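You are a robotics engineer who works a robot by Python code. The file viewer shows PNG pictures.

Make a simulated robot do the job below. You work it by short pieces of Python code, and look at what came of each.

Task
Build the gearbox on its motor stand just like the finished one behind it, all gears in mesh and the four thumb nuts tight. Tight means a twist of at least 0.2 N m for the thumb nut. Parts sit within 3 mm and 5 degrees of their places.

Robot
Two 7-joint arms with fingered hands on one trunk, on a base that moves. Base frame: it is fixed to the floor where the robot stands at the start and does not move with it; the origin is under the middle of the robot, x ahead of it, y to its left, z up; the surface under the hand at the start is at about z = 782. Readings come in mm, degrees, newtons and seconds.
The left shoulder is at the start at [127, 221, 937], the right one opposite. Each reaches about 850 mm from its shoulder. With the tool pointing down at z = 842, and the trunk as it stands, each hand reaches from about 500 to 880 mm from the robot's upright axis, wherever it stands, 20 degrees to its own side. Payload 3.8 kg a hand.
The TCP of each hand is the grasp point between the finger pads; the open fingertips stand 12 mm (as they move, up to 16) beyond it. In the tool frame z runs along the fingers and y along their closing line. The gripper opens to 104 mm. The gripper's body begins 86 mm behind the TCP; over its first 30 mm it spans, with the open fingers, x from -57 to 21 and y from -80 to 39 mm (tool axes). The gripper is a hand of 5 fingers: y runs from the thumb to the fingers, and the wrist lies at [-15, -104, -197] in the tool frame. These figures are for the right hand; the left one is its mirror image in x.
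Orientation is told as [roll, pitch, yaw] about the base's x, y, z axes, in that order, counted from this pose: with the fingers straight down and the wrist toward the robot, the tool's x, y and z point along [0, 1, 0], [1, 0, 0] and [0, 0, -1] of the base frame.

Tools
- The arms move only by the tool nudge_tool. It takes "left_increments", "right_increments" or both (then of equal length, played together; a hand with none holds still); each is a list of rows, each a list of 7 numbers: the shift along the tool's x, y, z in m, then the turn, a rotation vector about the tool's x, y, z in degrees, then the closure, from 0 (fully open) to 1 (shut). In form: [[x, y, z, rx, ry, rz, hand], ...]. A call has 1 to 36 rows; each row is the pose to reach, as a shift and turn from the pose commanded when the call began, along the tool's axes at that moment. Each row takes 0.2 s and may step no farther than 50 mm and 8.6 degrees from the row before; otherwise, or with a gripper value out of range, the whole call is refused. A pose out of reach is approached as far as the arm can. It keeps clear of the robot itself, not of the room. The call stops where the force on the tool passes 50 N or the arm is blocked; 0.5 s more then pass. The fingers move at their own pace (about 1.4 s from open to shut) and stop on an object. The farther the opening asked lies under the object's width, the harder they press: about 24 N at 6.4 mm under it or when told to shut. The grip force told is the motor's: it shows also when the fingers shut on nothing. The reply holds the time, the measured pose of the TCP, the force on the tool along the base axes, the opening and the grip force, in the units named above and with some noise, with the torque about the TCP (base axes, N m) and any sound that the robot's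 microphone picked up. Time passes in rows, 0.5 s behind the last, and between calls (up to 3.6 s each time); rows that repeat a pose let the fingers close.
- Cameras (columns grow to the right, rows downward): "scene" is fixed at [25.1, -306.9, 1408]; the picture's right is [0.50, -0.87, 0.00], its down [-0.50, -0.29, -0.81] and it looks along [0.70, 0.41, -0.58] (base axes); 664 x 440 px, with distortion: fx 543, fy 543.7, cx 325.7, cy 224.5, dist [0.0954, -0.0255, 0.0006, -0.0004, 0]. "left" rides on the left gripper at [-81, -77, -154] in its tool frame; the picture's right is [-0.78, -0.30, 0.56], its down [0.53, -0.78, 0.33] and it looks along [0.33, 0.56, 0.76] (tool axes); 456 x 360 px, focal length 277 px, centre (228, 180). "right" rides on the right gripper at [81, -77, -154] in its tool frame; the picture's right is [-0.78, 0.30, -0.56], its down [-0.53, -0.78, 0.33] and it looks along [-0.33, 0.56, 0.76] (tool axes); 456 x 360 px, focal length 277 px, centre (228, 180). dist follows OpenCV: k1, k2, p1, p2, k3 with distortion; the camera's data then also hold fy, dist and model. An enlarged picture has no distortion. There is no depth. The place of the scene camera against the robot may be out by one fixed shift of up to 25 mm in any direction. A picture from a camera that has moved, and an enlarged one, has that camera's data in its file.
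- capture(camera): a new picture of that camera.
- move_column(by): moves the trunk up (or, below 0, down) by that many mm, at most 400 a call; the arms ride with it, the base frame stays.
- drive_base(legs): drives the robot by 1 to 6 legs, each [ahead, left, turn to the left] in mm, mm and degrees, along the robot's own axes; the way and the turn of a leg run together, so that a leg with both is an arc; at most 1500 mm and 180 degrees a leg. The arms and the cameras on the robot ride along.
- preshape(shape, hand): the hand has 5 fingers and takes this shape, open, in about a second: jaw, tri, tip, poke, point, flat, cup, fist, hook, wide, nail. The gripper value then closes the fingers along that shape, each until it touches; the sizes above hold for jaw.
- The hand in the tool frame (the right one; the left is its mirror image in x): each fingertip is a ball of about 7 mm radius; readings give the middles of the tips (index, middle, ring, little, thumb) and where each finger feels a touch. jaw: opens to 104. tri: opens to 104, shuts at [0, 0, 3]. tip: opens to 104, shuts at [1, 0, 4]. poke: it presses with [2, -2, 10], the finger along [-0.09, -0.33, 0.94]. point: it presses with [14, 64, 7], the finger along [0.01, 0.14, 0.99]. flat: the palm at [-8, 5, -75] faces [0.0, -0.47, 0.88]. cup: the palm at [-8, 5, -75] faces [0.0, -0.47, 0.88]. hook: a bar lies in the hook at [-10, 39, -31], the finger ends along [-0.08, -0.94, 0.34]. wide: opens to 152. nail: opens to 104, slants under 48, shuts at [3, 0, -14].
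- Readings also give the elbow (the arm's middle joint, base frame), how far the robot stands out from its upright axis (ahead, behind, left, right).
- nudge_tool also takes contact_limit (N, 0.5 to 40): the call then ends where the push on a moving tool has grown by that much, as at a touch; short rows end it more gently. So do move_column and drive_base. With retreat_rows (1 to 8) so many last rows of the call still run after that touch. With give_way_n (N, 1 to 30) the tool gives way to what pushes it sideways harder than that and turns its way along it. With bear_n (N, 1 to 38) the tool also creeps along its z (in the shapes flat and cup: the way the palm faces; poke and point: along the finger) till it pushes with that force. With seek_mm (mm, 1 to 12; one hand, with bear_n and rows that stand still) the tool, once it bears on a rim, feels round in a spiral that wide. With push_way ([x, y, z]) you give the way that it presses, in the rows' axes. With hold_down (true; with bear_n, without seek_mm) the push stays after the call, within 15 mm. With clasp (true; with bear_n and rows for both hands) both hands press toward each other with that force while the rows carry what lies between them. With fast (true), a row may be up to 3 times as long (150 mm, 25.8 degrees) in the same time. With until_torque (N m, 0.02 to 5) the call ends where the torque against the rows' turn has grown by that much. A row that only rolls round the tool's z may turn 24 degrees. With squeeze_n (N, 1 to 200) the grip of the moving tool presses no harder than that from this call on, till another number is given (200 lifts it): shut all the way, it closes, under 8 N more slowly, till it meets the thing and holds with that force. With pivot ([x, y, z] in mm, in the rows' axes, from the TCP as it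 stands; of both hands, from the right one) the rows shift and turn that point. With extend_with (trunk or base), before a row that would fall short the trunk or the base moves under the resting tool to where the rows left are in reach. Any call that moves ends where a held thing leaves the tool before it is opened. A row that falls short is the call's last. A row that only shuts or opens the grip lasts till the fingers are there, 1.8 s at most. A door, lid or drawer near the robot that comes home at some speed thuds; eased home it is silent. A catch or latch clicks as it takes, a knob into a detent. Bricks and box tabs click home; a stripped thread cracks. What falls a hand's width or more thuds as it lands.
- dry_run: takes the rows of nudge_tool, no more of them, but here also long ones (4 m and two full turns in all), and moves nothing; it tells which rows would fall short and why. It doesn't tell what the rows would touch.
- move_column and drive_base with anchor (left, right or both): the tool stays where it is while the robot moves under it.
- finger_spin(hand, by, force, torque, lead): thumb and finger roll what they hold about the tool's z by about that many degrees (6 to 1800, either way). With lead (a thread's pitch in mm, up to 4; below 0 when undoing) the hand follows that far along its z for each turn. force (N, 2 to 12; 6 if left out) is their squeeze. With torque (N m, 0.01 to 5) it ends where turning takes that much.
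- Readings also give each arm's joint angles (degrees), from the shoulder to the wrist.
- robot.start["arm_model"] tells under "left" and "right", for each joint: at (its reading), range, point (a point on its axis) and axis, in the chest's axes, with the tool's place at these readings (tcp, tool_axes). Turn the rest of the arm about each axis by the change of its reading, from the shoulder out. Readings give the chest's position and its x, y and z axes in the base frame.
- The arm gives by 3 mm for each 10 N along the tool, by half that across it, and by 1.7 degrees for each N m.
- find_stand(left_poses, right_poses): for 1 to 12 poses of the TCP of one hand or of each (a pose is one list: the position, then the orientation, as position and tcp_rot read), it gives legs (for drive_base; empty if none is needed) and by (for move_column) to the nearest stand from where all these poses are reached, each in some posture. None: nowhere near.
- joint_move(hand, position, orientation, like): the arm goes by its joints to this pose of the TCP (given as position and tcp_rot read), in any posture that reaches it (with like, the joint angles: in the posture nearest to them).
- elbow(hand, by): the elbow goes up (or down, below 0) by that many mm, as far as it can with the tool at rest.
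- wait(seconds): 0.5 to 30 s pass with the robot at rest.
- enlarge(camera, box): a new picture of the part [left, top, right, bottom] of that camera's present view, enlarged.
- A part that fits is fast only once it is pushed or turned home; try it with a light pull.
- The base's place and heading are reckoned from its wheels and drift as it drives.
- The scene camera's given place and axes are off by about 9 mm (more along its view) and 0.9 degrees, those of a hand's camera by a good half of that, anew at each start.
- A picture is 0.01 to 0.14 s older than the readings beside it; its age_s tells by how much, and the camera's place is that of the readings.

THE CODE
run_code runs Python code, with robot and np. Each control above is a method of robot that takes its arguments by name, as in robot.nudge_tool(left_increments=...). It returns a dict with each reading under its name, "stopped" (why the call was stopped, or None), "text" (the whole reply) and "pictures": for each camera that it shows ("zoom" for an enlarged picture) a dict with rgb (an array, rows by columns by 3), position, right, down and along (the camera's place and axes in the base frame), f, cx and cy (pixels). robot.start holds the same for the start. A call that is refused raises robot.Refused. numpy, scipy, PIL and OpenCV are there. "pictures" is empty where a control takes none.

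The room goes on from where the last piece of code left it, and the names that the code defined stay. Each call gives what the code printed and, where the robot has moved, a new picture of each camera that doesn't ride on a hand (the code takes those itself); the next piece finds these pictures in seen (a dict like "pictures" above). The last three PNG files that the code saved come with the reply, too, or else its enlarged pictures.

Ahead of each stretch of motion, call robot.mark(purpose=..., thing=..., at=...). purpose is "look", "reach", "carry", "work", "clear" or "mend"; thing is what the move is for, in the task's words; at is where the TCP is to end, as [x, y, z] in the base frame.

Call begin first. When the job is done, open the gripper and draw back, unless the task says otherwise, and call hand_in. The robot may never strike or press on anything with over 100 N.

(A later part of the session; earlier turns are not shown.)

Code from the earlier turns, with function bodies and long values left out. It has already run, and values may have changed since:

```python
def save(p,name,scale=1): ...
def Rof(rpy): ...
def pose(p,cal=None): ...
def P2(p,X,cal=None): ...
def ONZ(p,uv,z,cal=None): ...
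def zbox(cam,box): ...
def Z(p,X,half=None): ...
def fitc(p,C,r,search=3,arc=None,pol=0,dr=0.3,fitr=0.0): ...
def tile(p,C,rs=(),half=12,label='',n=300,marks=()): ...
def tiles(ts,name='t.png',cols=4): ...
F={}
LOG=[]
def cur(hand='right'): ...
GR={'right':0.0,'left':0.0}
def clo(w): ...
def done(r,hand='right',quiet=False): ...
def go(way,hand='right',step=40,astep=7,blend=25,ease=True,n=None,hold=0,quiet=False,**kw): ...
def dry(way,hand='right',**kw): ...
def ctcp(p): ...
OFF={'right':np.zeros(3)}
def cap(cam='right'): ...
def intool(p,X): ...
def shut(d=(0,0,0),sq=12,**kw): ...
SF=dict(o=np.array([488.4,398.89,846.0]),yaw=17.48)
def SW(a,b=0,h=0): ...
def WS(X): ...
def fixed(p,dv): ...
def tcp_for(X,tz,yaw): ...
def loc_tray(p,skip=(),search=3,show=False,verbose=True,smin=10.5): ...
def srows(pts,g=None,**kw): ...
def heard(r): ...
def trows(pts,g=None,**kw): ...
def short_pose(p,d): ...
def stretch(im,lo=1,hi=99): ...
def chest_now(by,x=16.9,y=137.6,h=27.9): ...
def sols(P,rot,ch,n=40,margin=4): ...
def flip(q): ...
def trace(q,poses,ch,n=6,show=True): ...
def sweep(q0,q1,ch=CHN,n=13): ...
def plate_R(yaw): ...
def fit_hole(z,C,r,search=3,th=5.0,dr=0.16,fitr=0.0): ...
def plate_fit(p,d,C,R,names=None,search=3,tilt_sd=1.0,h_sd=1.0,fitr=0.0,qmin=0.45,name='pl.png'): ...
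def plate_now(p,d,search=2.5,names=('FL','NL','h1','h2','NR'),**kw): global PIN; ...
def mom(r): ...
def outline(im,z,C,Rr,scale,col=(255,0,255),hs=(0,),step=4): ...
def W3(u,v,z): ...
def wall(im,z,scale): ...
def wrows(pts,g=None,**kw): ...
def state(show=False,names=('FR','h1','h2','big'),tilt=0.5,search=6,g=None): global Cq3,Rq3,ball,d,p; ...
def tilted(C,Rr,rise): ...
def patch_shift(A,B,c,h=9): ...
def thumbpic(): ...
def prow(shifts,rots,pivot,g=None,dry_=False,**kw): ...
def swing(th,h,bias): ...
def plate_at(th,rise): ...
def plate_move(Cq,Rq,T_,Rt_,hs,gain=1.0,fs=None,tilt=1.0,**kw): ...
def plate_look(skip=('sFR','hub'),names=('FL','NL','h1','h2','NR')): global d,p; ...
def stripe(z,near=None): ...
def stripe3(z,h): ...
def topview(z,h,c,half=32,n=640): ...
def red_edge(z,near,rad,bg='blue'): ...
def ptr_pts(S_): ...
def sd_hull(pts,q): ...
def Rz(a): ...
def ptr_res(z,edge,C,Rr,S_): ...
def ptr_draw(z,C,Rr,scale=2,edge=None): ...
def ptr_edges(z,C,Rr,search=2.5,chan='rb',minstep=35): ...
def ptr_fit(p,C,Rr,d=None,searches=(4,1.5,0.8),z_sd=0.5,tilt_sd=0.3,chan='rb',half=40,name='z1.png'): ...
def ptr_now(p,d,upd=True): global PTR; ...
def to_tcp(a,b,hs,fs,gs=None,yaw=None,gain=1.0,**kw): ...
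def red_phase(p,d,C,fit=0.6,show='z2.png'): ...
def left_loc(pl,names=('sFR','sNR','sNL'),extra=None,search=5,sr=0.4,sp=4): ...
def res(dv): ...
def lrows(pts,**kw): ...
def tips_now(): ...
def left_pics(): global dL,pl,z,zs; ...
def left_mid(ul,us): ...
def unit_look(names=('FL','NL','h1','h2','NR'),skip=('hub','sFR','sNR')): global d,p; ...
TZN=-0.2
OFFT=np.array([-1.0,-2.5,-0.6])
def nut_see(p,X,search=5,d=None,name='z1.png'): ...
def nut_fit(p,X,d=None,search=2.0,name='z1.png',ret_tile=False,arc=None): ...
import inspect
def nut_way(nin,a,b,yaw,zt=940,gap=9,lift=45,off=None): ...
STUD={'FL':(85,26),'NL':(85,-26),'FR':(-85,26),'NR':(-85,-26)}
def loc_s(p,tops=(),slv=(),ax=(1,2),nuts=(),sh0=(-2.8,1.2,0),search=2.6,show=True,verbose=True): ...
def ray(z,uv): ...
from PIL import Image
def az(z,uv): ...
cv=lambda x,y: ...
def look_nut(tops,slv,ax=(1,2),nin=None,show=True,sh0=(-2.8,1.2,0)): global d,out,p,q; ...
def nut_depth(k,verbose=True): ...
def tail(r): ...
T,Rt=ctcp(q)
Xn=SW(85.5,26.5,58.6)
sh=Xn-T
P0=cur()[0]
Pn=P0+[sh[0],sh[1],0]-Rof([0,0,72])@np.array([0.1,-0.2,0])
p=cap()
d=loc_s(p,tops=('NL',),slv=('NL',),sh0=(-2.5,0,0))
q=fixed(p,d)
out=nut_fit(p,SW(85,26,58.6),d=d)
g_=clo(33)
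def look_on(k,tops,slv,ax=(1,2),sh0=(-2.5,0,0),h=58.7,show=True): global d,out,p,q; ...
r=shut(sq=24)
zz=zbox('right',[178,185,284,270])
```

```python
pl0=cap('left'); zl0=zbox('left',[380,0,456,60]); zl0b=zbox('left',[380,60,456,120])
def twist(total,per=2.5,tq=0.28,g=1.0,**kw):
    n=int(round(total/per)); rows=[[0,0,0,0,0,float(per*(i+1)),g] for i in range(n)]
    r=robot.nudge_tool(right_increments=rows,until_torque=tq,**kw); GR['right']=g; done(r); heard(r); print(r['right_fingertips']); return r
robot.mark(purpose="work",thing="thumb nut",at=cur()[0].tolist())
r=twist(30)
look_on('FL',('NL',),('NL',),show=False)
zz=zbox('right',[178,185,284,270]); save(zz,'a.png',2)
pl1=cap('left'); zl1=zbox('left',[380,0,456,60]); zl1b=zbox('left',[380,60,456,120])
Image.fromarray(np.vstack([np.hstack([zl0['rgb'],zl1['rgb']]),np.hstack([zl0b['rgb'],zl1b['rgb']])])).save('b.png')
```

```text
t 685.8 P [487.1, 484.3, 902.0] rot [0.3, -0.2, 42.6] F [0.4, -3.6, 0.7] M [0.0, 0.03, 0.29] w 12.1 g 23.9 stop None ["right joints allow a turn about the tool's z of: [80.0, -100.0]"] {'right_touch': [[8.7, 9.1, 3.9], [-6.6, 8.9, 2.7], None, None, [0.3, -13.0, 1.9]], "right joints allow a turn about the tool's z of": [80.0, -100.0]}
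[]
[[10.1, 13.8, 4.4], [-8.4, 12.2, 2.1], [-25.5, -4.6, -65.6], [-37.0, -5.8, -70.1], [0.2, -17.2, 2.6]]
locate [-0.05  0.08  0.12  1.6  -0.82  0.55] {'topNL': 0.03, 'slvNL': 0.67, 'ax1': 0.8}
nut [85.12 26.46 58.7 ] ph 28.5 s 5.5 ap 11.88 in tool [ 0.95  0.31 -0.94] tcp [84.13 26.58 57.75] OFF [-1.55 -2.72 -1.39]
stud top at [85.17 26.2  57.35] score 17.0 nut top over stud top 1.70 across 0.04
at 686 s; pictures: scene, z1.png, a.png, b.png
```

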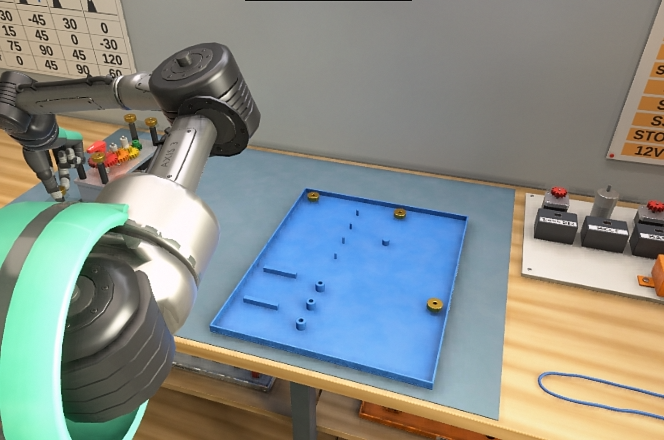

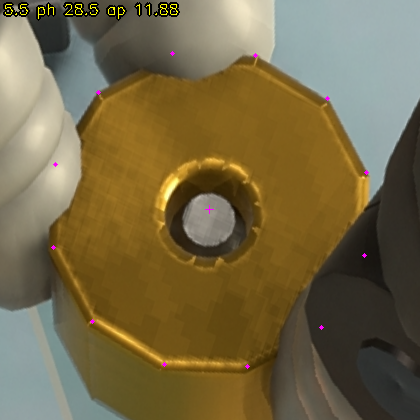

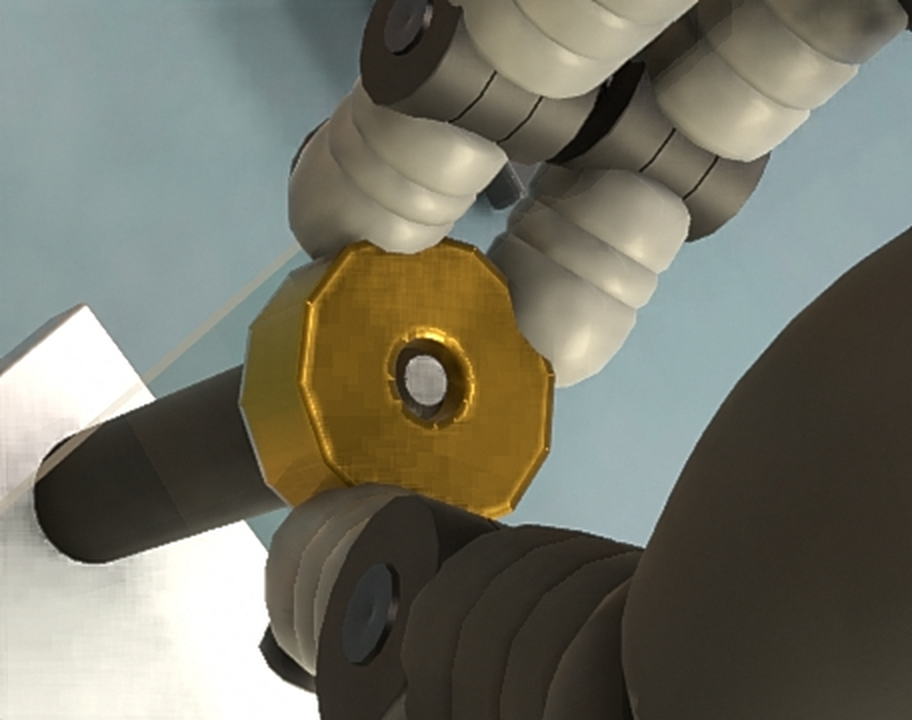

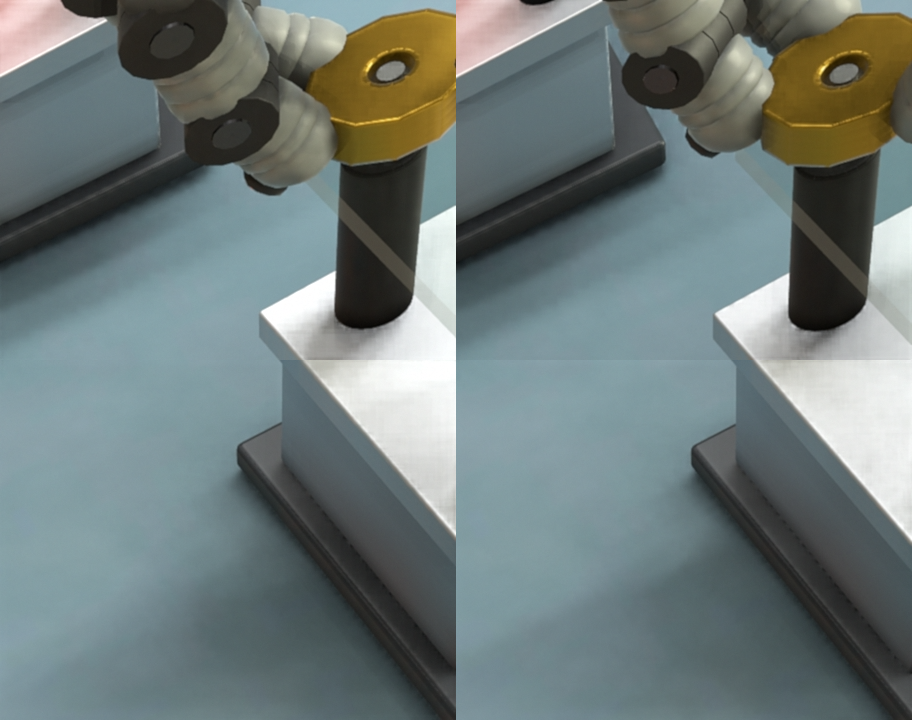

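```python
def meanM(n=12):
    Ms=[];Fs=[]
    for i in range(n):
        r_=robot.capture(camera='right'); Ms.append(r_['right_moment']); Fs.append(r_['right_force'])
    print('clock',r_['clock'],'M',np.round(np.mean(Ms,0),3).tolist(),'sd',np.round(np.std(Ms,0),3).tolist(),'F',np.mean(Fs,0)); return np.mean(Ms,0)
np.set_printoptions(precision=2,suppress=True)
meanM()
# zero of the moment reading in free air
z0=[L['right_moment'] for L in LOG[-30:] if L.get('right_gripper_force',9)<0.5]; print(np.round(np.mean(z0,0),3).tolist(),len(z0))
```

```text
Traceback (most recent call last):
  File "code325", line 8, in <module>
    meanM()
    ~~~~~^^
  File "code325", line 5, in meanM
    r_=robot.capture(camera='right'); Ms.append(r_['right_moment']); Fs.append(r_['right_force'])
                                                ~~^^^^^^^^^^^^^^^^
KeyError: 'right_moment'
at 686 s; pictures: none, as the robot has not moved
```

```python
r=robot.wait(seconds=1.0); done(r); print([l for l in r['text'].split('\n') if 'right_m' in l or 'right_f' in l])
z0=[L['right_moment'] for L in LOG[-40:] if L.get('right_gripper_force',9)<0.5]; print(np.round(np.mean(z0,0),3).tolist(),np.round(np.std(z0,0),3).tolist(),len(z0))
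```

```text
t 686.8 P [488.0, 482.9, 901.0] rot [0.2, -0.2, 42.4] F [1.0, -8.7, 0.3] M [0.0, -0.04, 0.25] w 11.1 g 24.1 stop None [] {'right_mean force': [0.45, -5.53, 0.02], 'right_touch': [[9.6, 10.2, 4.5], [-5.9, 8.0, 2.4], None, None, [2.6, -12.6, 3.2]]}
['right_force: [1.0, -8.7, 0.3]', 'right_mean force: [0.45, -5.53, 0.02]', 'right_moment: [0.0, -0.04, 0.25]', 'right_fingertips: [[10.7, 13.8, 4.0], [-10.6, 9.9, 1.6], [-25.5, -4.6, -65.6], [-37.0, -5.8, -70.1], [1.3, -16.2, 2.8]]']
[0.008, -0.001, -0.002] [0.015, 0.016, 0.016] 12
at 687 s; pictures: scene
```

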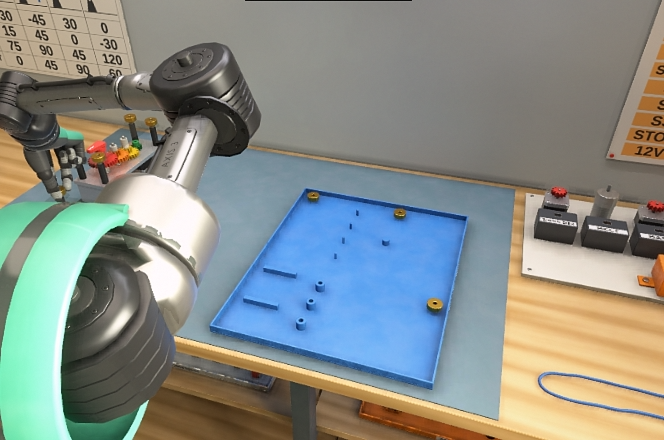

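```python
print({k:F[k] for k in F if k.startswith('nut')})
XB=np.array(F['nutB'],float); Tn=tcp_for(XB,TZN,50)+OFFT; P0=cur()[0]
robot.mark(purpose="clear",thing="thumb nut",at=(P0+[0,0,36]).tolist())
g_=clo(36)
r=trows([(0,0,0,g_),(0,0,-3,g_)]); print(r['right_fingertips'])
P0=cur()[0]; mid=P0+(Tn-P0)*0.6; mid[2]=935
way=[([P0[0],P0[1],944],None),(mid,50),(Tn+[0,0,70],50),(Tn+[0,0,32],50)]
dry(way+[(Tn,50)],blend=18)
```

```text
{'nutA': array([828.3 , 186.42, 799.36]), 'nutC': array([797.97,  15.78, 799.35]), 'nutD': array([ 648.14, -145.73,  799.58]), 'nutB': array([858.79,   4.5 , 799.33])}
t 689.2 P [486.1, 487.8, 904.5] rot [0.2, -0.2, 42.4] F [-0.1, 0.0, -0.4] M [0.05, -0.02, -0.02] w 35.8 g 0.0 stop None ["right joints allow a turn about the tool's z of: [80.0, -100.0]"] {"right joints allow a turn about the tool's z of": [80.0, -100.0]}
[[9.2, 25.0, 3.8], [-9.2, 25.2, 3.9], [-23.7, -6.5, -57.2], [-37.0, -7.6, -62.7], [0.5, -25.6, 3.6]]
right hand would fall short: row 18, 19, 20 (row 18: the arm is stretched; short by 22.0 mm and 0.0 degrees; the last pose is in reach with the trunk moved by -150.0 mm; with extend_with the robot looks for a place from which the rows are in reach)
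right fingertips at the last pose, as now bent (base frame): [[866.0, 24.0, 795.0], [880.0, 12.0, 795.0], [870.0, -22.0, 856.0], [880.0, -31.0, 862.0], [840.0, -21.0, 796.0]]
at 689 s; pictures: scene
```

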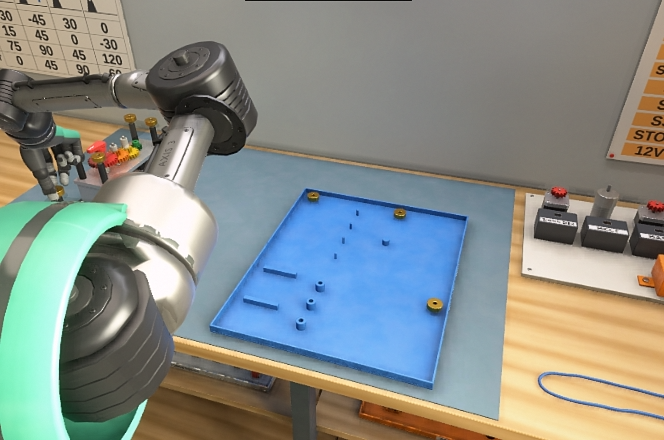

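```python
def way_to(X,yaw,over=32,zt=944):
    Tn=tcp_for(X,TZN,yaw)+OFFT; P0=cur()[0]; mid=P0+(Tn-P0)*0.6; mid[2]=935
    return Tn,[([P0[0],P0[1],zt],None),(mid,yaw),(Tn+[0,0,70],yaw),(Tn+[0,0,over],yaw)]
for k,yaws in (('nutB',(42,20,-10,-26,-40)),('nutA',(-33,-20)),('nutD',(12,))):
    for y_ in yaws:
        Tn,way=way_to(F[k],y_); print(k,y_); dry(way+[(Tn,y_)],blend=18)
```

```text
nutB 42
every row is in reach
right fingertips at the last pose, as now bent (base frame): [[869.0, 22.0, 795.0], [881.0, 9.0, 795.0], [867.0, -23.0, 856.0], [875.0, -34.0, 862.0], [837.0, -18.0, 796.0]]
nutB 20
every row is in reach
right fingertips at the last pose, as now bent (base frame): [[877.0, 16.0, 795.0], [883.0, -1.0, 795.0], [858.0, -26.0, 856.0], [862.0, -39.0, 862.0], [832.0, -10.0, 796.0]]
nutB -10
every row is in reach
right fingertips at the last pose, as now bent (base frame): [[882.0, 3.0, 795.0], [879.0, -15.0, 795.0], [845.0, -24.0, 856.0], [842.0, -37.0, 862.0], [831.0, 3.0, 796.0]]
nutB -26
every row is in reach
right fingertips at the last pose, as now bent (base frame): [[882.0, -5.0, 795.0], [875.0, -21.0, 795.0], [839.0, -20.0, 856.0], [833.0, -31.0, 862.0], [833.0, 10.0, 796.0]]
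nutB -40
every row is in reach
right fingertips at the last pose, as now bent (base frame): [[881.0, -11.0, 795.0], [869.0, -25.0, 795.0], [835.0, -16.0, 856.0], [826.0, -25.0, 862.0], [836.0, 15.0, 796.0]]
nutA -33
every row is in reach
right fingertips at the last pose, as now bent (base frame): [[852.0, 174.0, 795.0], [842.0, 159.0, 795.0], [807.0, 164.0, 856.0], [799.0, 154.0, 862.0], [804.0, 194.0, 796.0]]
nutA -20
every row is in reach
right fingertips at the last pose, as now bent (base frame): [[853.0, 180.0, 795.0], [847.0, 163.0, 795.0], [812.0, 160.0, 856.0], [806.0, 148.0, 862.0], [802.0, 189.0, 796.0]]
nutD 12
every row is in reach
right fingertips at the last pose, as now bent (base frame): [[668.0, -137.0, 796.0], [672.0, -155.0, 796.0], [643.0, -176.0, 857.0], [645.0, -189.0, 863.0], [620.0, -156.0, 797.0]]
at 689 s; pictures: scene
```

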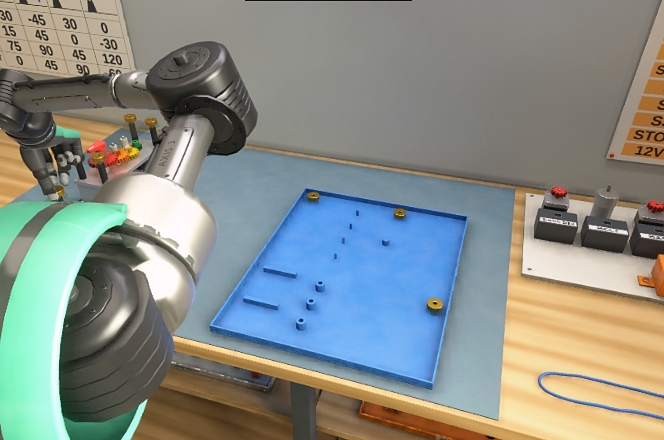

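```python
s=cap('scene'); ts=[]
for k in ('nutD','nutB','nutA'):
    try:
        o_=nut_fit(s,F[k],search=5,name=k+'.png'); print(k,o_,o_[0]-F[k])
    except Exception as e: print(k,'err',e)
```

```text
nutD (array([ 653.24, -142.04,  799.58]), np.float64(26.5), np.float32(3.0858755), 11.8) [5.1  3.69 0.  ]
nutB (array([861.58,   7.74, 799.33]), np.float64(19.0), np.float32(3.557297), 11.8) [2.79 3.24 0.  ]
nutA (array([829.7 , 186.92, 799.36]), np.float64(2.0), np.float32(3.5734975), 11.88) [1.4 0.5 0. ]
at 689 s; pictures: nutD.png, nutB.png, nutA.png
```

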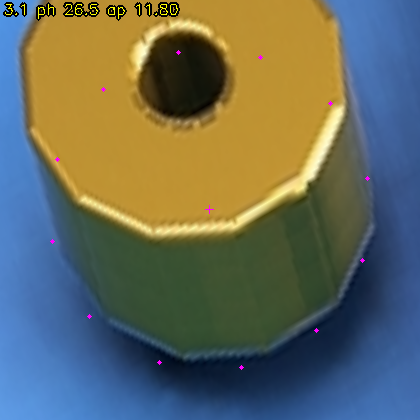

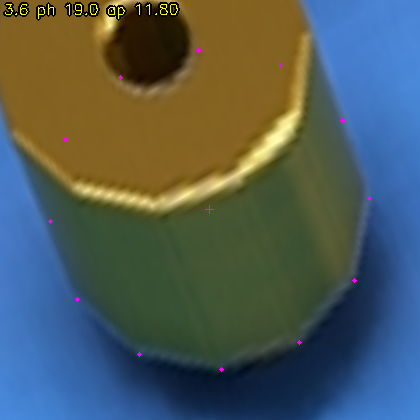

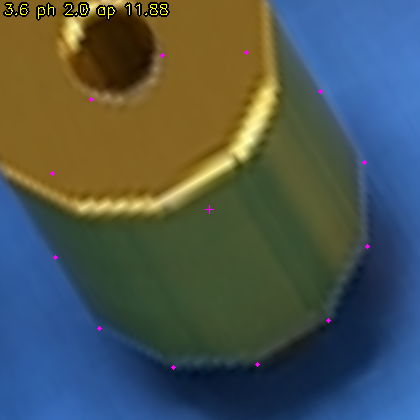

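```python
Tn,way=way_to(F['nutD'],5,over=34)
robot.mark(purpose="reach",thing="thumb nut",at=Tn.tolist())
r=go(way,blend=18); heard(r)
r=robot.preshape(shape='tip',hand='right'); done(r); GR['right']=0.0
p=cap(); save(p,'a.png',2)
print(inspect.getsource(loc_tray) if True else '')
```

```text
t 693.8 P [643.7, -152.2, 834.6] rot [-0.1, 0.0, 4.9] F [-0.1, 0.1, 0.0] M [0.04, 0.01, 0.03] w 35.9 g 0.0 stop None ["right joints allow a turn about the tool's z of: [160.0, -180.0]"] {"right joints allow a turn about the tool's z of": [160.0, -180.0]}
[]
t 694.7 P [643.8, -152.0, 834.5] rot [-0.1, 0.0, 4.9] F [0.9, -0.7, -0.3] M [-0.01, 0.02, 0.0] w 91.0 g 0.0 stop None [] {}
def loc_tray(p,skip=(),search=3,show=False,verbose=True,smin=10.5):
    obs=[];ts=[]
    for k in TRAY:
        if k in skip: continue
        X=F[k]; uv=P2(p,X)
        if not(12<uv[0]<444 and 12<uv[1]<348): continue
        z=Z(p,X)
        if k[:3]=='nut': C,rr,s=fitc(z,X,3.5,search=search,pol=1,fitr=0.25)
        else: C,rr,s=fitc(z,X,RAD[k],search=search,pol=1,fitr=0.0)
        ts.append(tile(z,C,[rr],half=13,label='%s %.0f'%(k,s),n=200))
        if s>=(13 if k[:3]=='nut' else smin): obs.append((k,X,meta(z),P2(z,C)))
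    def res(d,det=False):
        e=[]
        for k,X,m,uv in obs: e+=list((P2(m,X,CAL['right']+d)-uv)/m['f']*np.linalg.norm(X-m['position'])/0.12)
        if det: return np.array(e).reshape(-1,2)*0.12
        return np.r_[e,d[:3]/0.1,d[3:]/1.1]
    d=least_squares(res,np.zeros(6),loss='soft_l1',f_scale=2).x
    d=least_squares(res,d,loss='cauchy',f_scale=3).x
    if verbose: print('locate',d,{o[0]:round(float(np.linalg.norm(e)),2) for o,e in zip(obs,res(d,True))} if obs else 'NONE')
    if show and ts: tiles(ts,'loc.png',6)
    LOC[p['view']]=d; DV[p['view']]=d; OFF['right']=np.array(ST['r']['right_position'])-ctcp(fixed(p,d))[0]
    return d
at 695 s; pictures: scene, a.png
```

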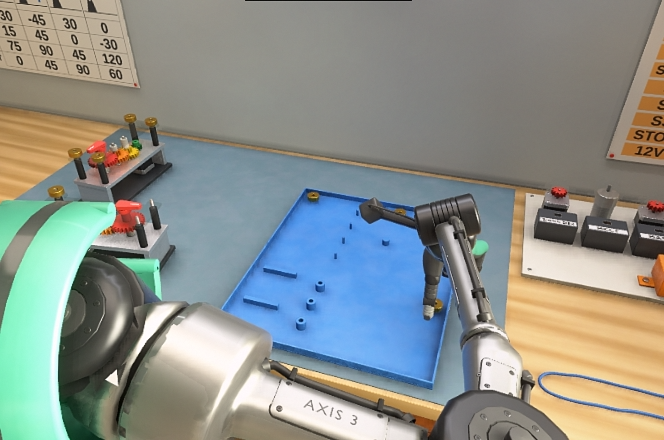

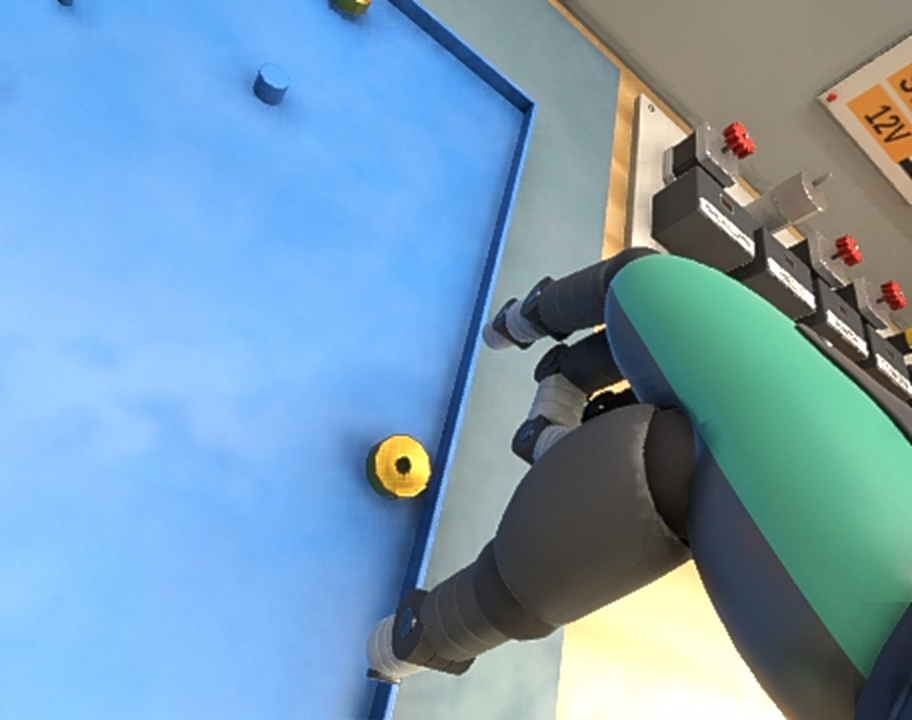

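```python
def nut_tray(k,offz=-0.6,search=5,X=None):
    global p,out
    p=cap(); oz=OFF['right'][2]; X=np.array(F[k] if X is None else X,float); X[2]=F[k][2]-oz+offz
    T,Rt=ctcp(p); X[:2]+=(OFFT-OFF['right'])[:2]
    out=nut_fit(p,X,search=search); t=intool(p,out[0])
    print('raw OFF',OFF['right'],'nut',out[0],'ph %.1f s %.1f ap %.2f'%out[1:4],'in tool',t); return t
t=nut_tray('nutD')
```

```text
raw OFF [-1.16 -2.99 -0.68] nut [ 649.22 -145.56  799.66] ph 3.5 s 9.2 ap 12.04 in tool [ 3.14  4.68 35.5 ]
at 697 s; pictures: z1.png
```

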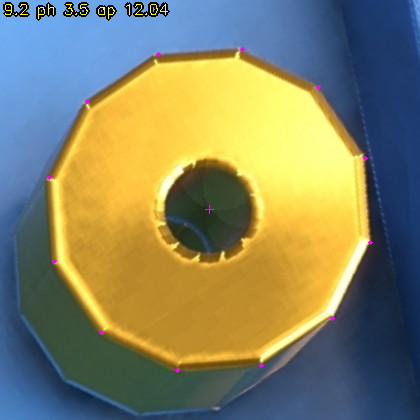

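```python
print(cur()[0]-(Tn+[0,0,34]))
NT=np.array([0.5,0.1,-0.6]); e=t-NT; g_=clo(34); c=e[:2]*0.75
r=trows([(c[0],c[1],3,g_),(c[0],c[1],8,g_),(c[0],c[1],13,g_),(c[0],c[1],17,g_),(c[0],c[1],20,g_)])
t=nut_tray('nutD')
```

```text
[-3.98 -3.32  1.72]
t 700.6 P [647.8, -148.4, 813.1] rot [-0.1, 0.1, 4.9] F [0.1, 1.2, 0.8] M [-0.03, -0.01, -0.02] w 34.4 g 0.1 stop None ["right joints allow a turn about the tool's z of: [160.0, -170.0]"] {"right joints allow a turn about the tool's z of": [160.0, -170.0]}
raw OFF [-1.58 -3.67 -0.45] nut [ 650.15 -145.06  799.43] ph 5.0 s 9.1 ap 12.12 in tool [-0.38  0.81 14.12]
at 701 s; pictures: scene, z1.png
```

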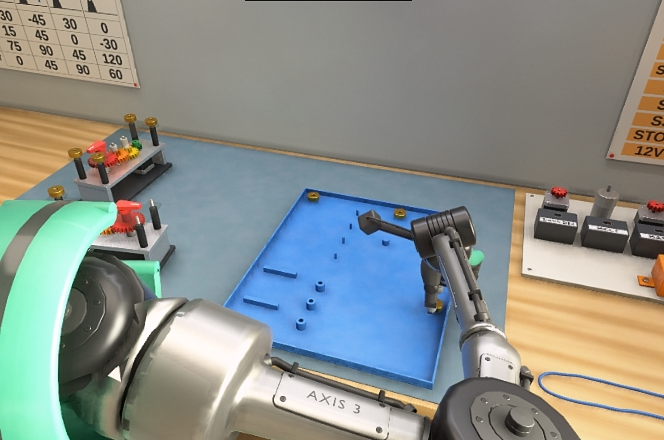

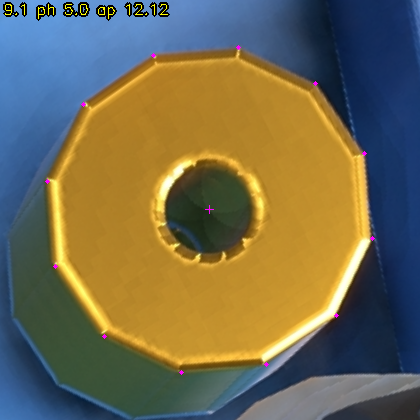

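```python
e=t-NT; c=e[:2]*0.85; dz=e[2]-0.2
r=trows([(c[0],c[1],dz*f,g_) for f in (0.2,0.5,0.75,0.92,1.0)],contact_limit=3)
t=nut_tray('nutD'); print(r['right_fingertips'])
```

```text
t 702.1 P [648.7, -147.6, 799.5] rot [-0.1, 0.0, 4.9] F [0.1, 0.0, 0.9] M [0.02, 0.01, 0.0] w 35.2 g 0.1 stop None ["right joints allow a turn about the tool's z of: [160.0, -170.0]"] {"right joints allow a turn about the tool's z of": [160.0, -170.0]}
raw OFF [-1.35 -2.87 -0.14] nut [ 649.71 -145.64  799.11] ph 4.5 s 9.0 ap 12.12 in tool [-0.87 -0.43  0.53]
[[0.6, 23.9, 2.9], [-8.6, -3.4, -48.1], [-25.0, -6.4, -54.7], [-35.5, -7.9, -61.4], [0.0, -24.8, 2.8]]
at 702 s; pictures: scene, z1.png
```

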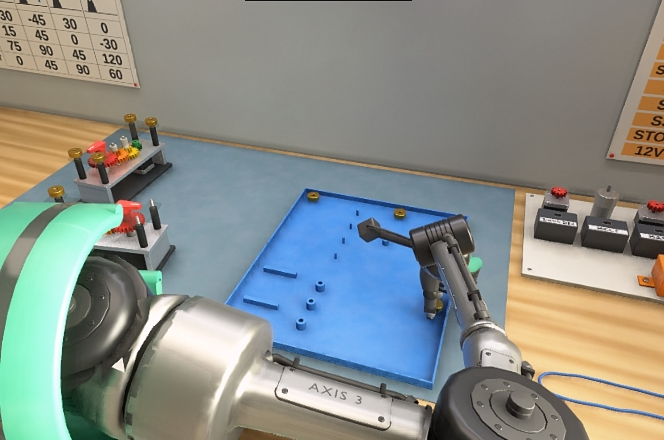

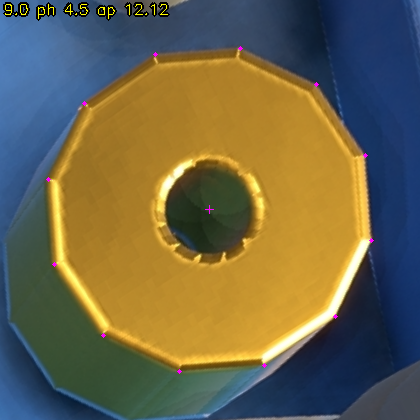

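```python
r=shut((-1.0,-0.5,0.6),sq=5); print(r['right_fingertips'])
t=nut_tray('nutD')
Tn,way=nut_way([0.3,0.2,-0.6],85,-26,35,zt=942); print(Tn); dry(way,blend=30)
```

```text
t 703.7 P [648.6, -149.2, 797.5] rot [-0.1, 0.1, 4.9] F [0.6, -0.3, -0.2] M [-0.01, 0.01, 0.0] w 23.3 g 5.2 stop None ["right joints allow a turn about the tool's z of: [160.0, -170.0]"] {'right_touch': [[-0.1, 12.0, 2.8], None, None, None, [0.6, -10.4, 3.0]], "right joints allow a turn about the tool's z of": [160.0, -170.0]}
[[-0.3, 18.3, 2.3], [-8.8, -3.5, -51.0], [-24.1, -6.7, -59.1], [-35.9, -8.3, -65.6], [-0.3, -16.0, 2.9]]
raw OFF [-0.85 -3.43 -1.05] nut [ 650.82 -144.74  800.03] ph 1.5 s 7.7 ap 12.12 in tool [ 0.89  1.45 -1.48]
[436.95 469.48 923.79]
every row is in reach
right fingertips at the last pose, as now bent (base frame): [[453.0, 479.0, 922.0], [440.0, 459.0, 977.0], [447.0, 444.0, 984.0], [453.0, 435.0, 990.0], [425.0, 460.0, 922.0]]
at 704 s; pictures: scene, z1.png
```

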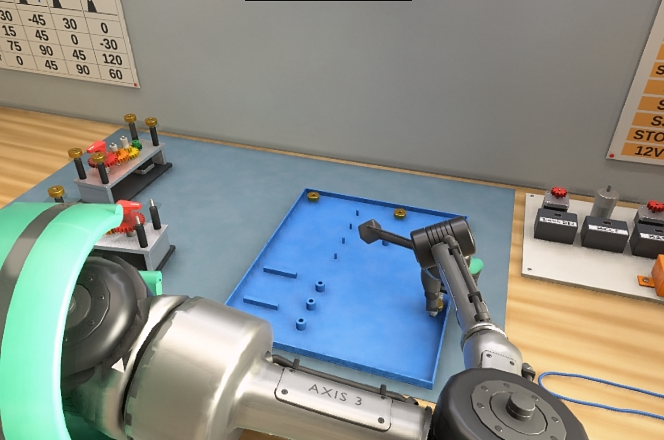

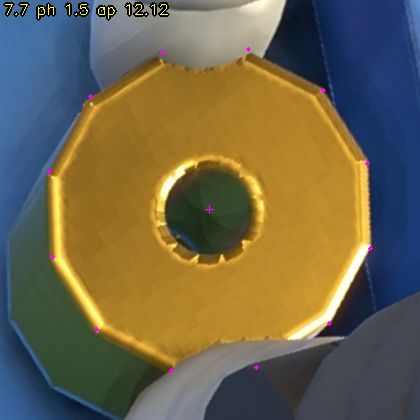

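```python
NIN=np.array([0.7,1.4,-1.2])
Tn,way=nut_way(NIN,85,-26,17,zt=944,gap=15); print(Tn); dry(way+[(Tn-[0,0,27],17)],blend=30)
```

```text
[435.81 468.76 929.19]
every row is in reach
right fingertips at the last pose, as now bent (base frame): [[454.0, 473.0, 901.0], [436.0, 458.0, 956.0], [438.0, 442.0, 963.0], [440.0, 431.0, 969.0], [422.0, 463.0, 901.0]]
at 704 s; pictures: scene
```

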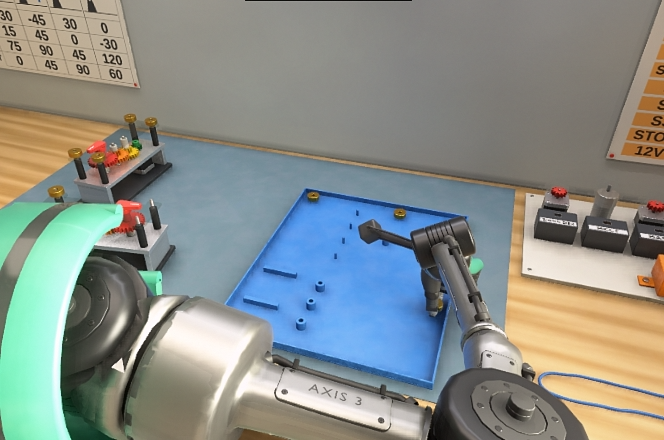

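```python
robot.mark(purpose="carry",thing="thumb nut",at=(Tn-[0,0,22]).tolist())
r=go(way,blend=30); heard(r); print(cur()[0]-Tn, r['right_fingertips'])
p=cap(); save(p,'a.png',2); print(OFF)
z1=Z(p,SW(85,-26,62)); save(z1,'b.png',2)
z2=Z(p,SW(85,26,57)); save(z2,'c.png',2)
```

```text
t 708.3 P [437.1, 468.9, 932.5] rot [0.1, 0.0, 16.5] F [-0.7, -0.8, 0.3] M [-0.03, 0.0, 0.02] w 23.1 g 4.8 stop None ["right joints allow a turn about the tool's z of: [70.0, -150.0]"] {'right_touch': [[-0.4, 14.0, 3.6], None, None, None, [1.3, -10.3, 2.8]], "right joints allow a turn about the tool's z of": [70.0, -150.0]}
[]
[1.29 0.14 3.31] [[-0.3, 18.3, 2.3], [-7.5, -3.4, -57.1], [-24.8, -5.3, -63.7], [-36.9, -6.1, -68.8], [-0.3, -16.0, 2.9]]
{'right': array([-0.23, -1.21, -0.46])}
at 708 s; pictures: scene, a.png, b.png, c.png
```

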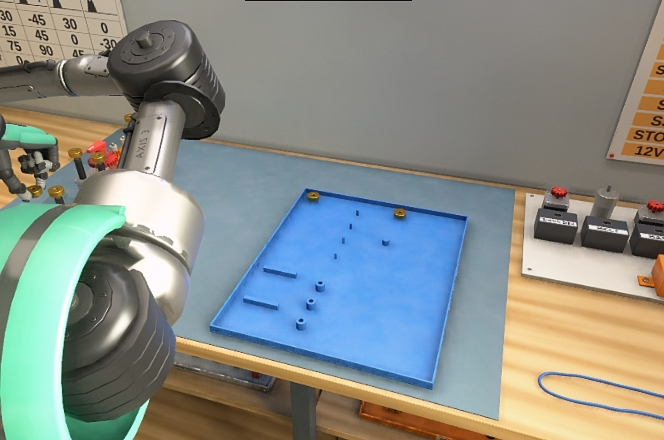

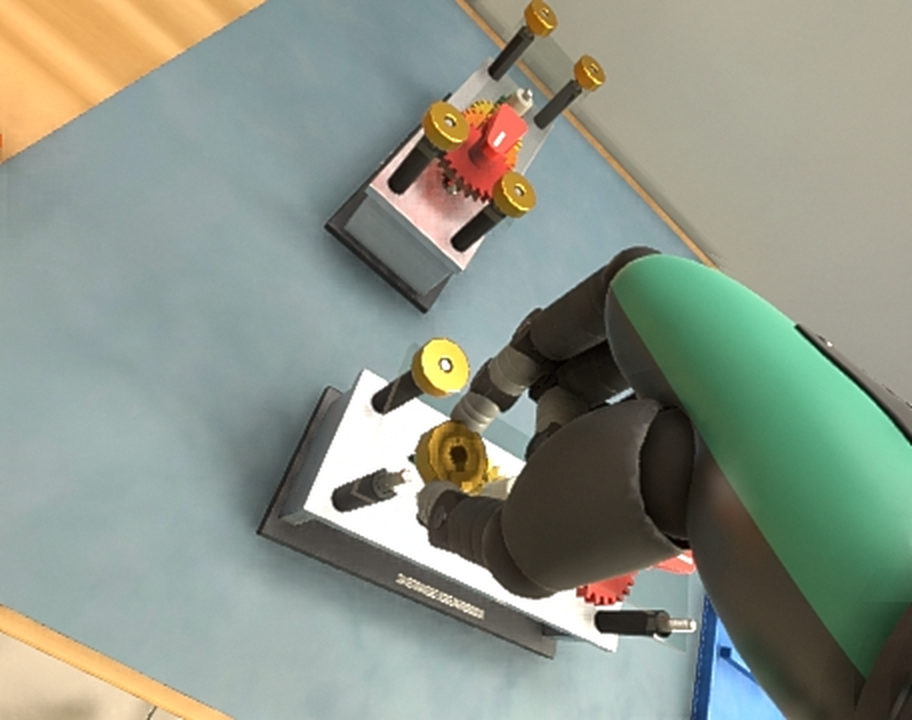

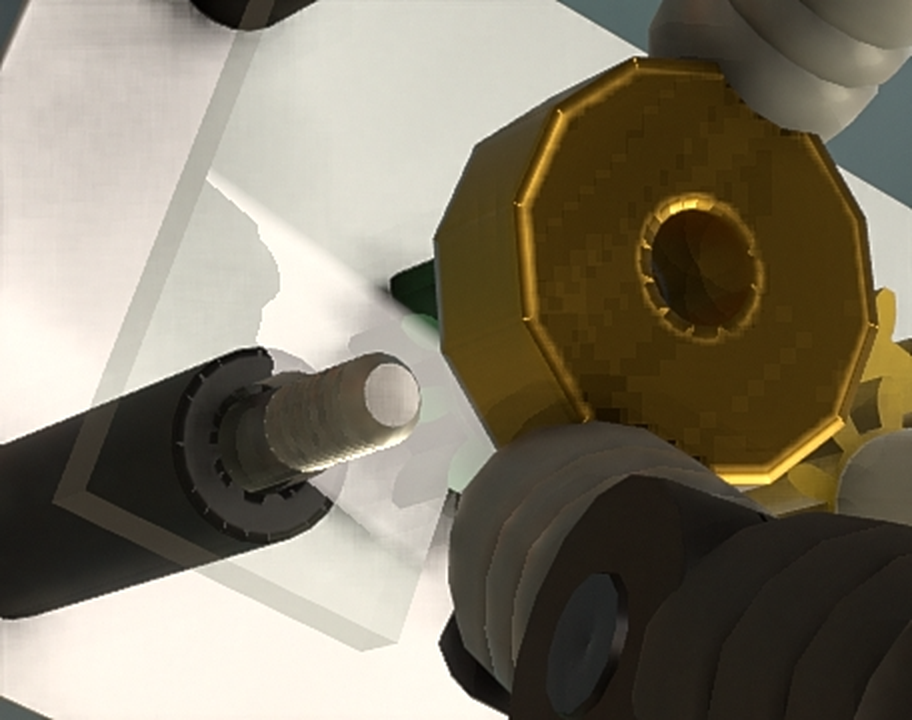

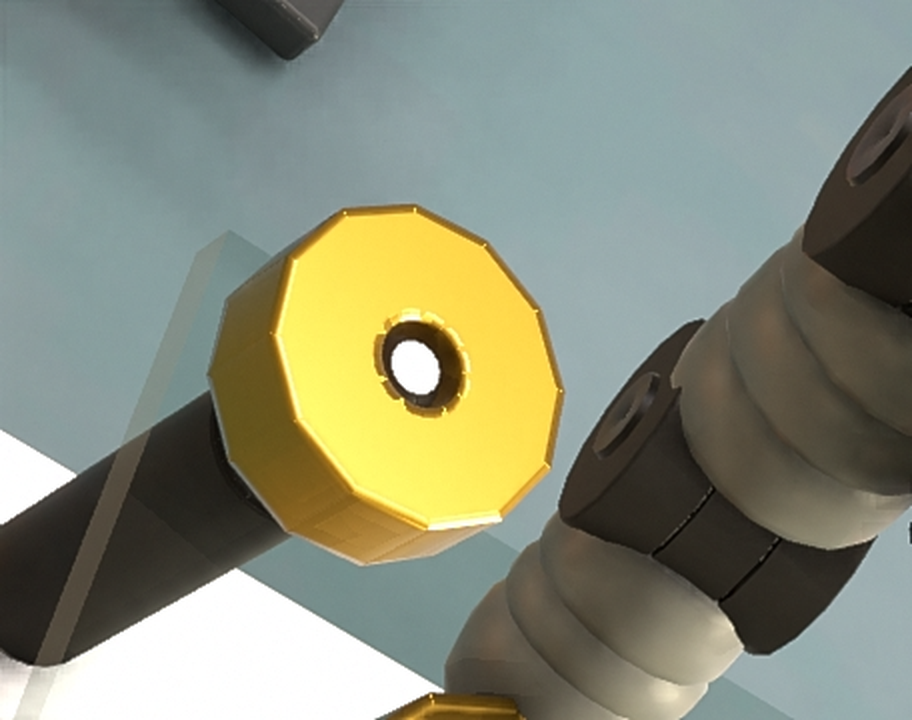

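```python
print(SF)
obs=[];ts=[]
for k in ('FL','NL','NR'):
    X=SW(*STUD[k],57.35); z=Z(p,X); C,rr,s_=fitc(z,X,2.0,search=5,pol=-1); ts.append(tile(z,C,[rr],half=8,label='%s %.0f'%(k,s_),n=200)); print(k,WS(C)-[*STUD[k],57.35],s_); obs.append((k,C))
tiles(ts,'loc.png',5)
A={k:C for k,C in obs}; v=A['NL']-A['NR']; w=A['FL']-A['NL']; print(np.degrees(np.arctan2(v[1],v[0]))-90,np.linalg.norm(v),np.degrees(np.arctan2(w[1],w[0])),np.linalg.norm(w))
```

```text
{'o': array([488.6 , 398.79, 845.64]), 'yaw': 17.5}
FL [ 3.11 -2.71  0.  ] 25.07874
NL [ 1.41 -2.6   0.  ] 11.976149
NR [1.97 3.4  0.  ] 18.027859
19.526985971637615 169.5433063781914 19.379686914674846 51.91475264336503
at 708 s; pictures: loc.png
```

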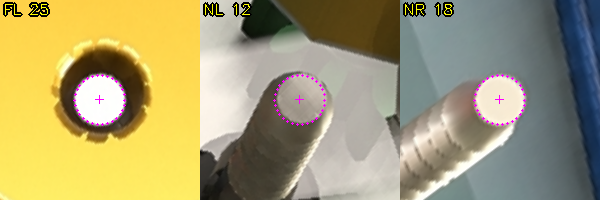

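```python
SF_OLD={'o':SF['o'].copy(),'yaw':SF['yaw']}
SF['yaw']=19.5
sh=np.mean([A[k]-SW(*STUD[k],57.35) for k in A],0); SF['o']=SF['o']+sh+np.array([1.0,1.0,0]); print(SF,SF['o']-SF_OLD['o'])
d=loc_s(p,tops=('FL','NL','NR'),ax=(),sh0=(-1,-1,0),search=2); print(OFF)
q=fixed(p,d); T,Rt=ctcp(q)
out=nut_fit(p,T+Rt@NIN,d=d); print('nut',WS(out[0]),'in tool',intool(q,out[0]),'ph %.1f s %.1f ap %.2f'%out[1:4],'tcp',WS(T))
s=cap('scene'); zs=Z(s,SW(85,-26,66)); save(zs,'a.png',2)
```

```text
{'o': array([489.19, 402.26, 845.64]), 'yaw': 19.5} [0.59 3.47 0.  ]
locate [-0.03 -0.02  0.   -0.17 -1.61 -0.21] {'topFL': 0.07, 'topNL': 0.07, 'topNR': 0.02}
{'right': array([-0.87, -2.51, -1.01])}
nut [ 82.8  -23.02  89.07] in tool [ 0.62  2.15 -1.2 ] ph 14.5 s 6.3 ap 11.96 tcp [ 82.28 -25.19  87.87]
at 708 s; pictures: loc.png, z1.png, a.png
```

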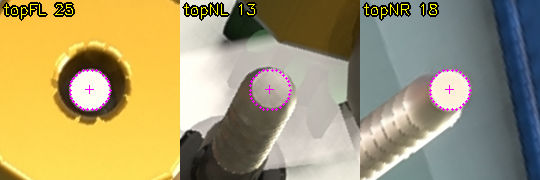

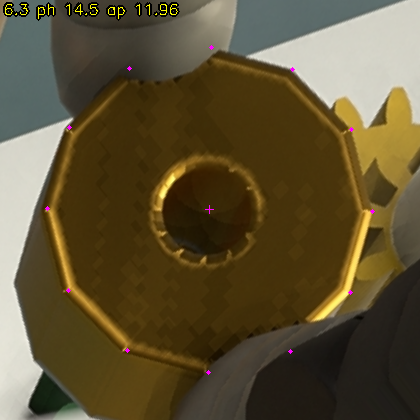

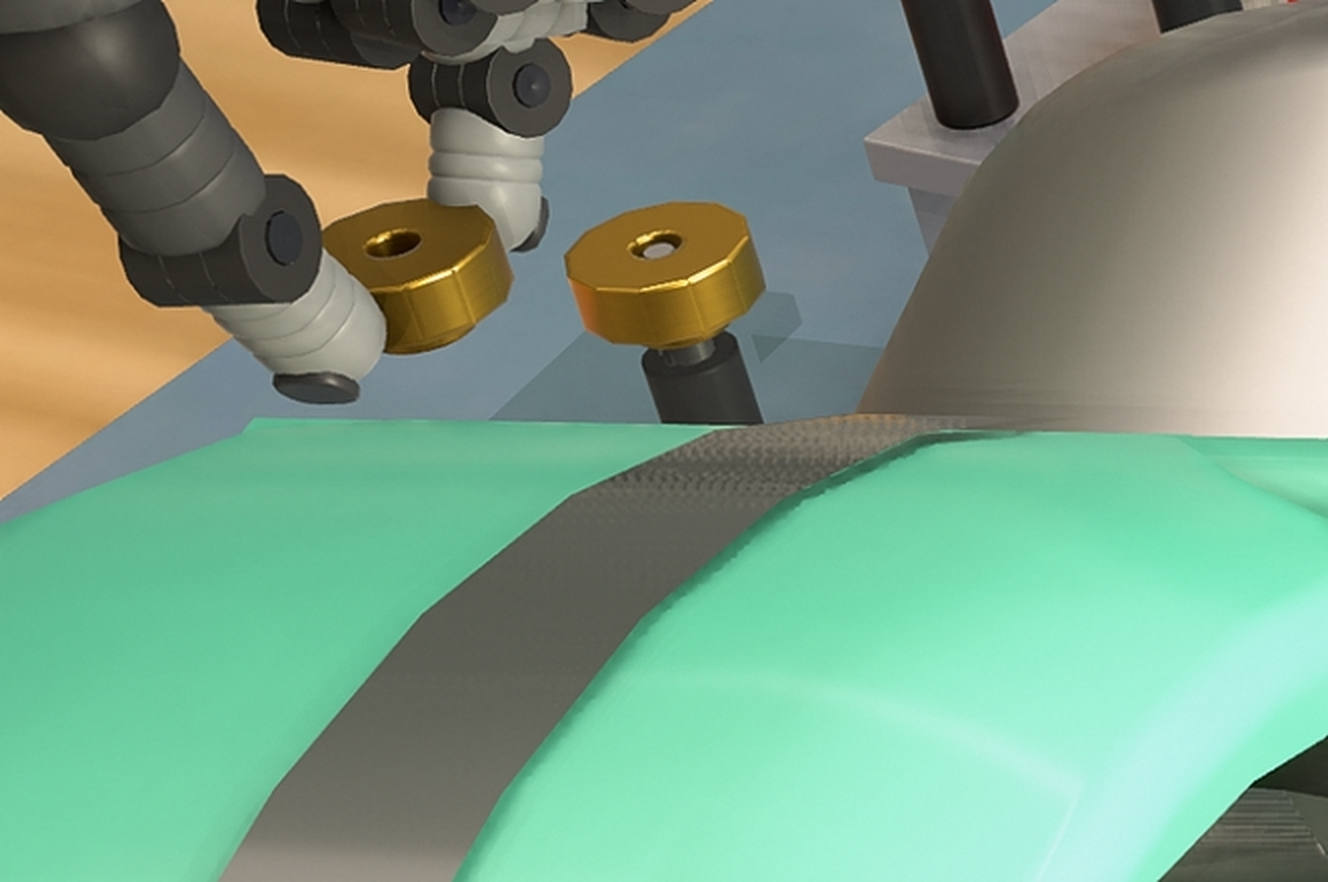

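```python
def scene_fix(zs,X,uv):
    o,v=ray(zs,uv); dist=np.linalg.norm(X-o); sh=X-(o+v*dist); Rc,_=pose(zs)
    return fixed(zs,np.r_[0,0,0,Rc.T@sh])
zf=scene_fix(zs,SW(85,26,57.35),(657/2-0.25,250/2-0.25))
C,rr,s_=fitc(zf,SW(85,26,57.35),2.0,search=1.5,pol=-1); print(WS(C),s_)
zf=scene_fix(zs,SW(85,26,57.35),P2(zf,C))
# the first nut's bore as the like-for-like reference
Cf,rr,s_=fitc(zf,SW(85,26,58.7),3.7,search=1.5,pol=0,fitr=0.25); print('FL bore',WS(Cf),rr,s_)
X=ONZ(zf,(392/2,243/2),out[0][2]); Cb,rr,s_=fitc(zf,X,3.7,search=1.5,pol=0,fitr=0.25); print('held bore',WS(Cb),rr,s_)
def tri2(o1,X1,o2,X2):
    v1=(X1-o1)/np.linalg.norm(X1-o1); v2=(X2-o2)/np.linalg.norm(X2-o2)
    t=np.linalg.lstsq(np.c_[v1,-v2],o2-o1,rcond=None)[0]; return o1+v1*t[0],o2+v2*t[1]
Xa,Xb=tri2(pose(q)[1],out[0],pose(zf)[1],Cb); print(WS(Xa),WS(Xb),intool(q,Xa))
```

```text
[84.57 25.78 57.35] 13.377879
FL bore [84.45 25.25 58.7 ] 3.3000000000000003 8.475614
held bore [ 82.57 -23.75  89.07] 3.25 8.224568
[ 82.78 -23.    89.03] [ 82.95 -23.34  88.77] [ 0.6   2.17 -1.17]
at 708 s; pictures: none, as the robot has not moved
```

```python
NIN=np.array([0.6,2.15,-1.2])
c=np.array([2.2,-2.9])*0.85
r=srows([(c[0],c[1],-2),(c[0],c[1],-7),(c[0],c[1],-11.5),(c[0],c[1],-14)])
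look_nut(('FL','NR'),('NL',),ax=(),sh0=(-1,-1,0))
save(p,'a.png',2)
```

```text
t 709.4 P [434.8, 469.5, 917.0] rot [0.1, 0.0, 16.5] F [0.1, 0.8, -0.8] M [-0.03, 0.0, -0.05] w 23.1 g 4.6 stop None ["right joints allow a turn about the tool's z of: [70.0, -160.0]"] {'right_touch': [[0.3, 14.3, 3.1], None, None, None, [0.9, -9.7, 2.6]], "right joints allow a turn about the tool's z of": [70.0, -160.0]}
locate [-0.03 -0.01 -0.02  0.07  0.67  1.21] {'topFL': 0.02, 'slvNL': 0.33}
OFF [-1.41 -2.71  0.11]
nut [ 84.16 -24.37  72.44] in tool [ 0.62  2.19 -1.2 ] ph 14.5 s 5.8 ap 11.96 tcp [ 83.62 -26.59  71.25]
at 709 s; pictures: scene, loc.png, z1.png, a.png
```

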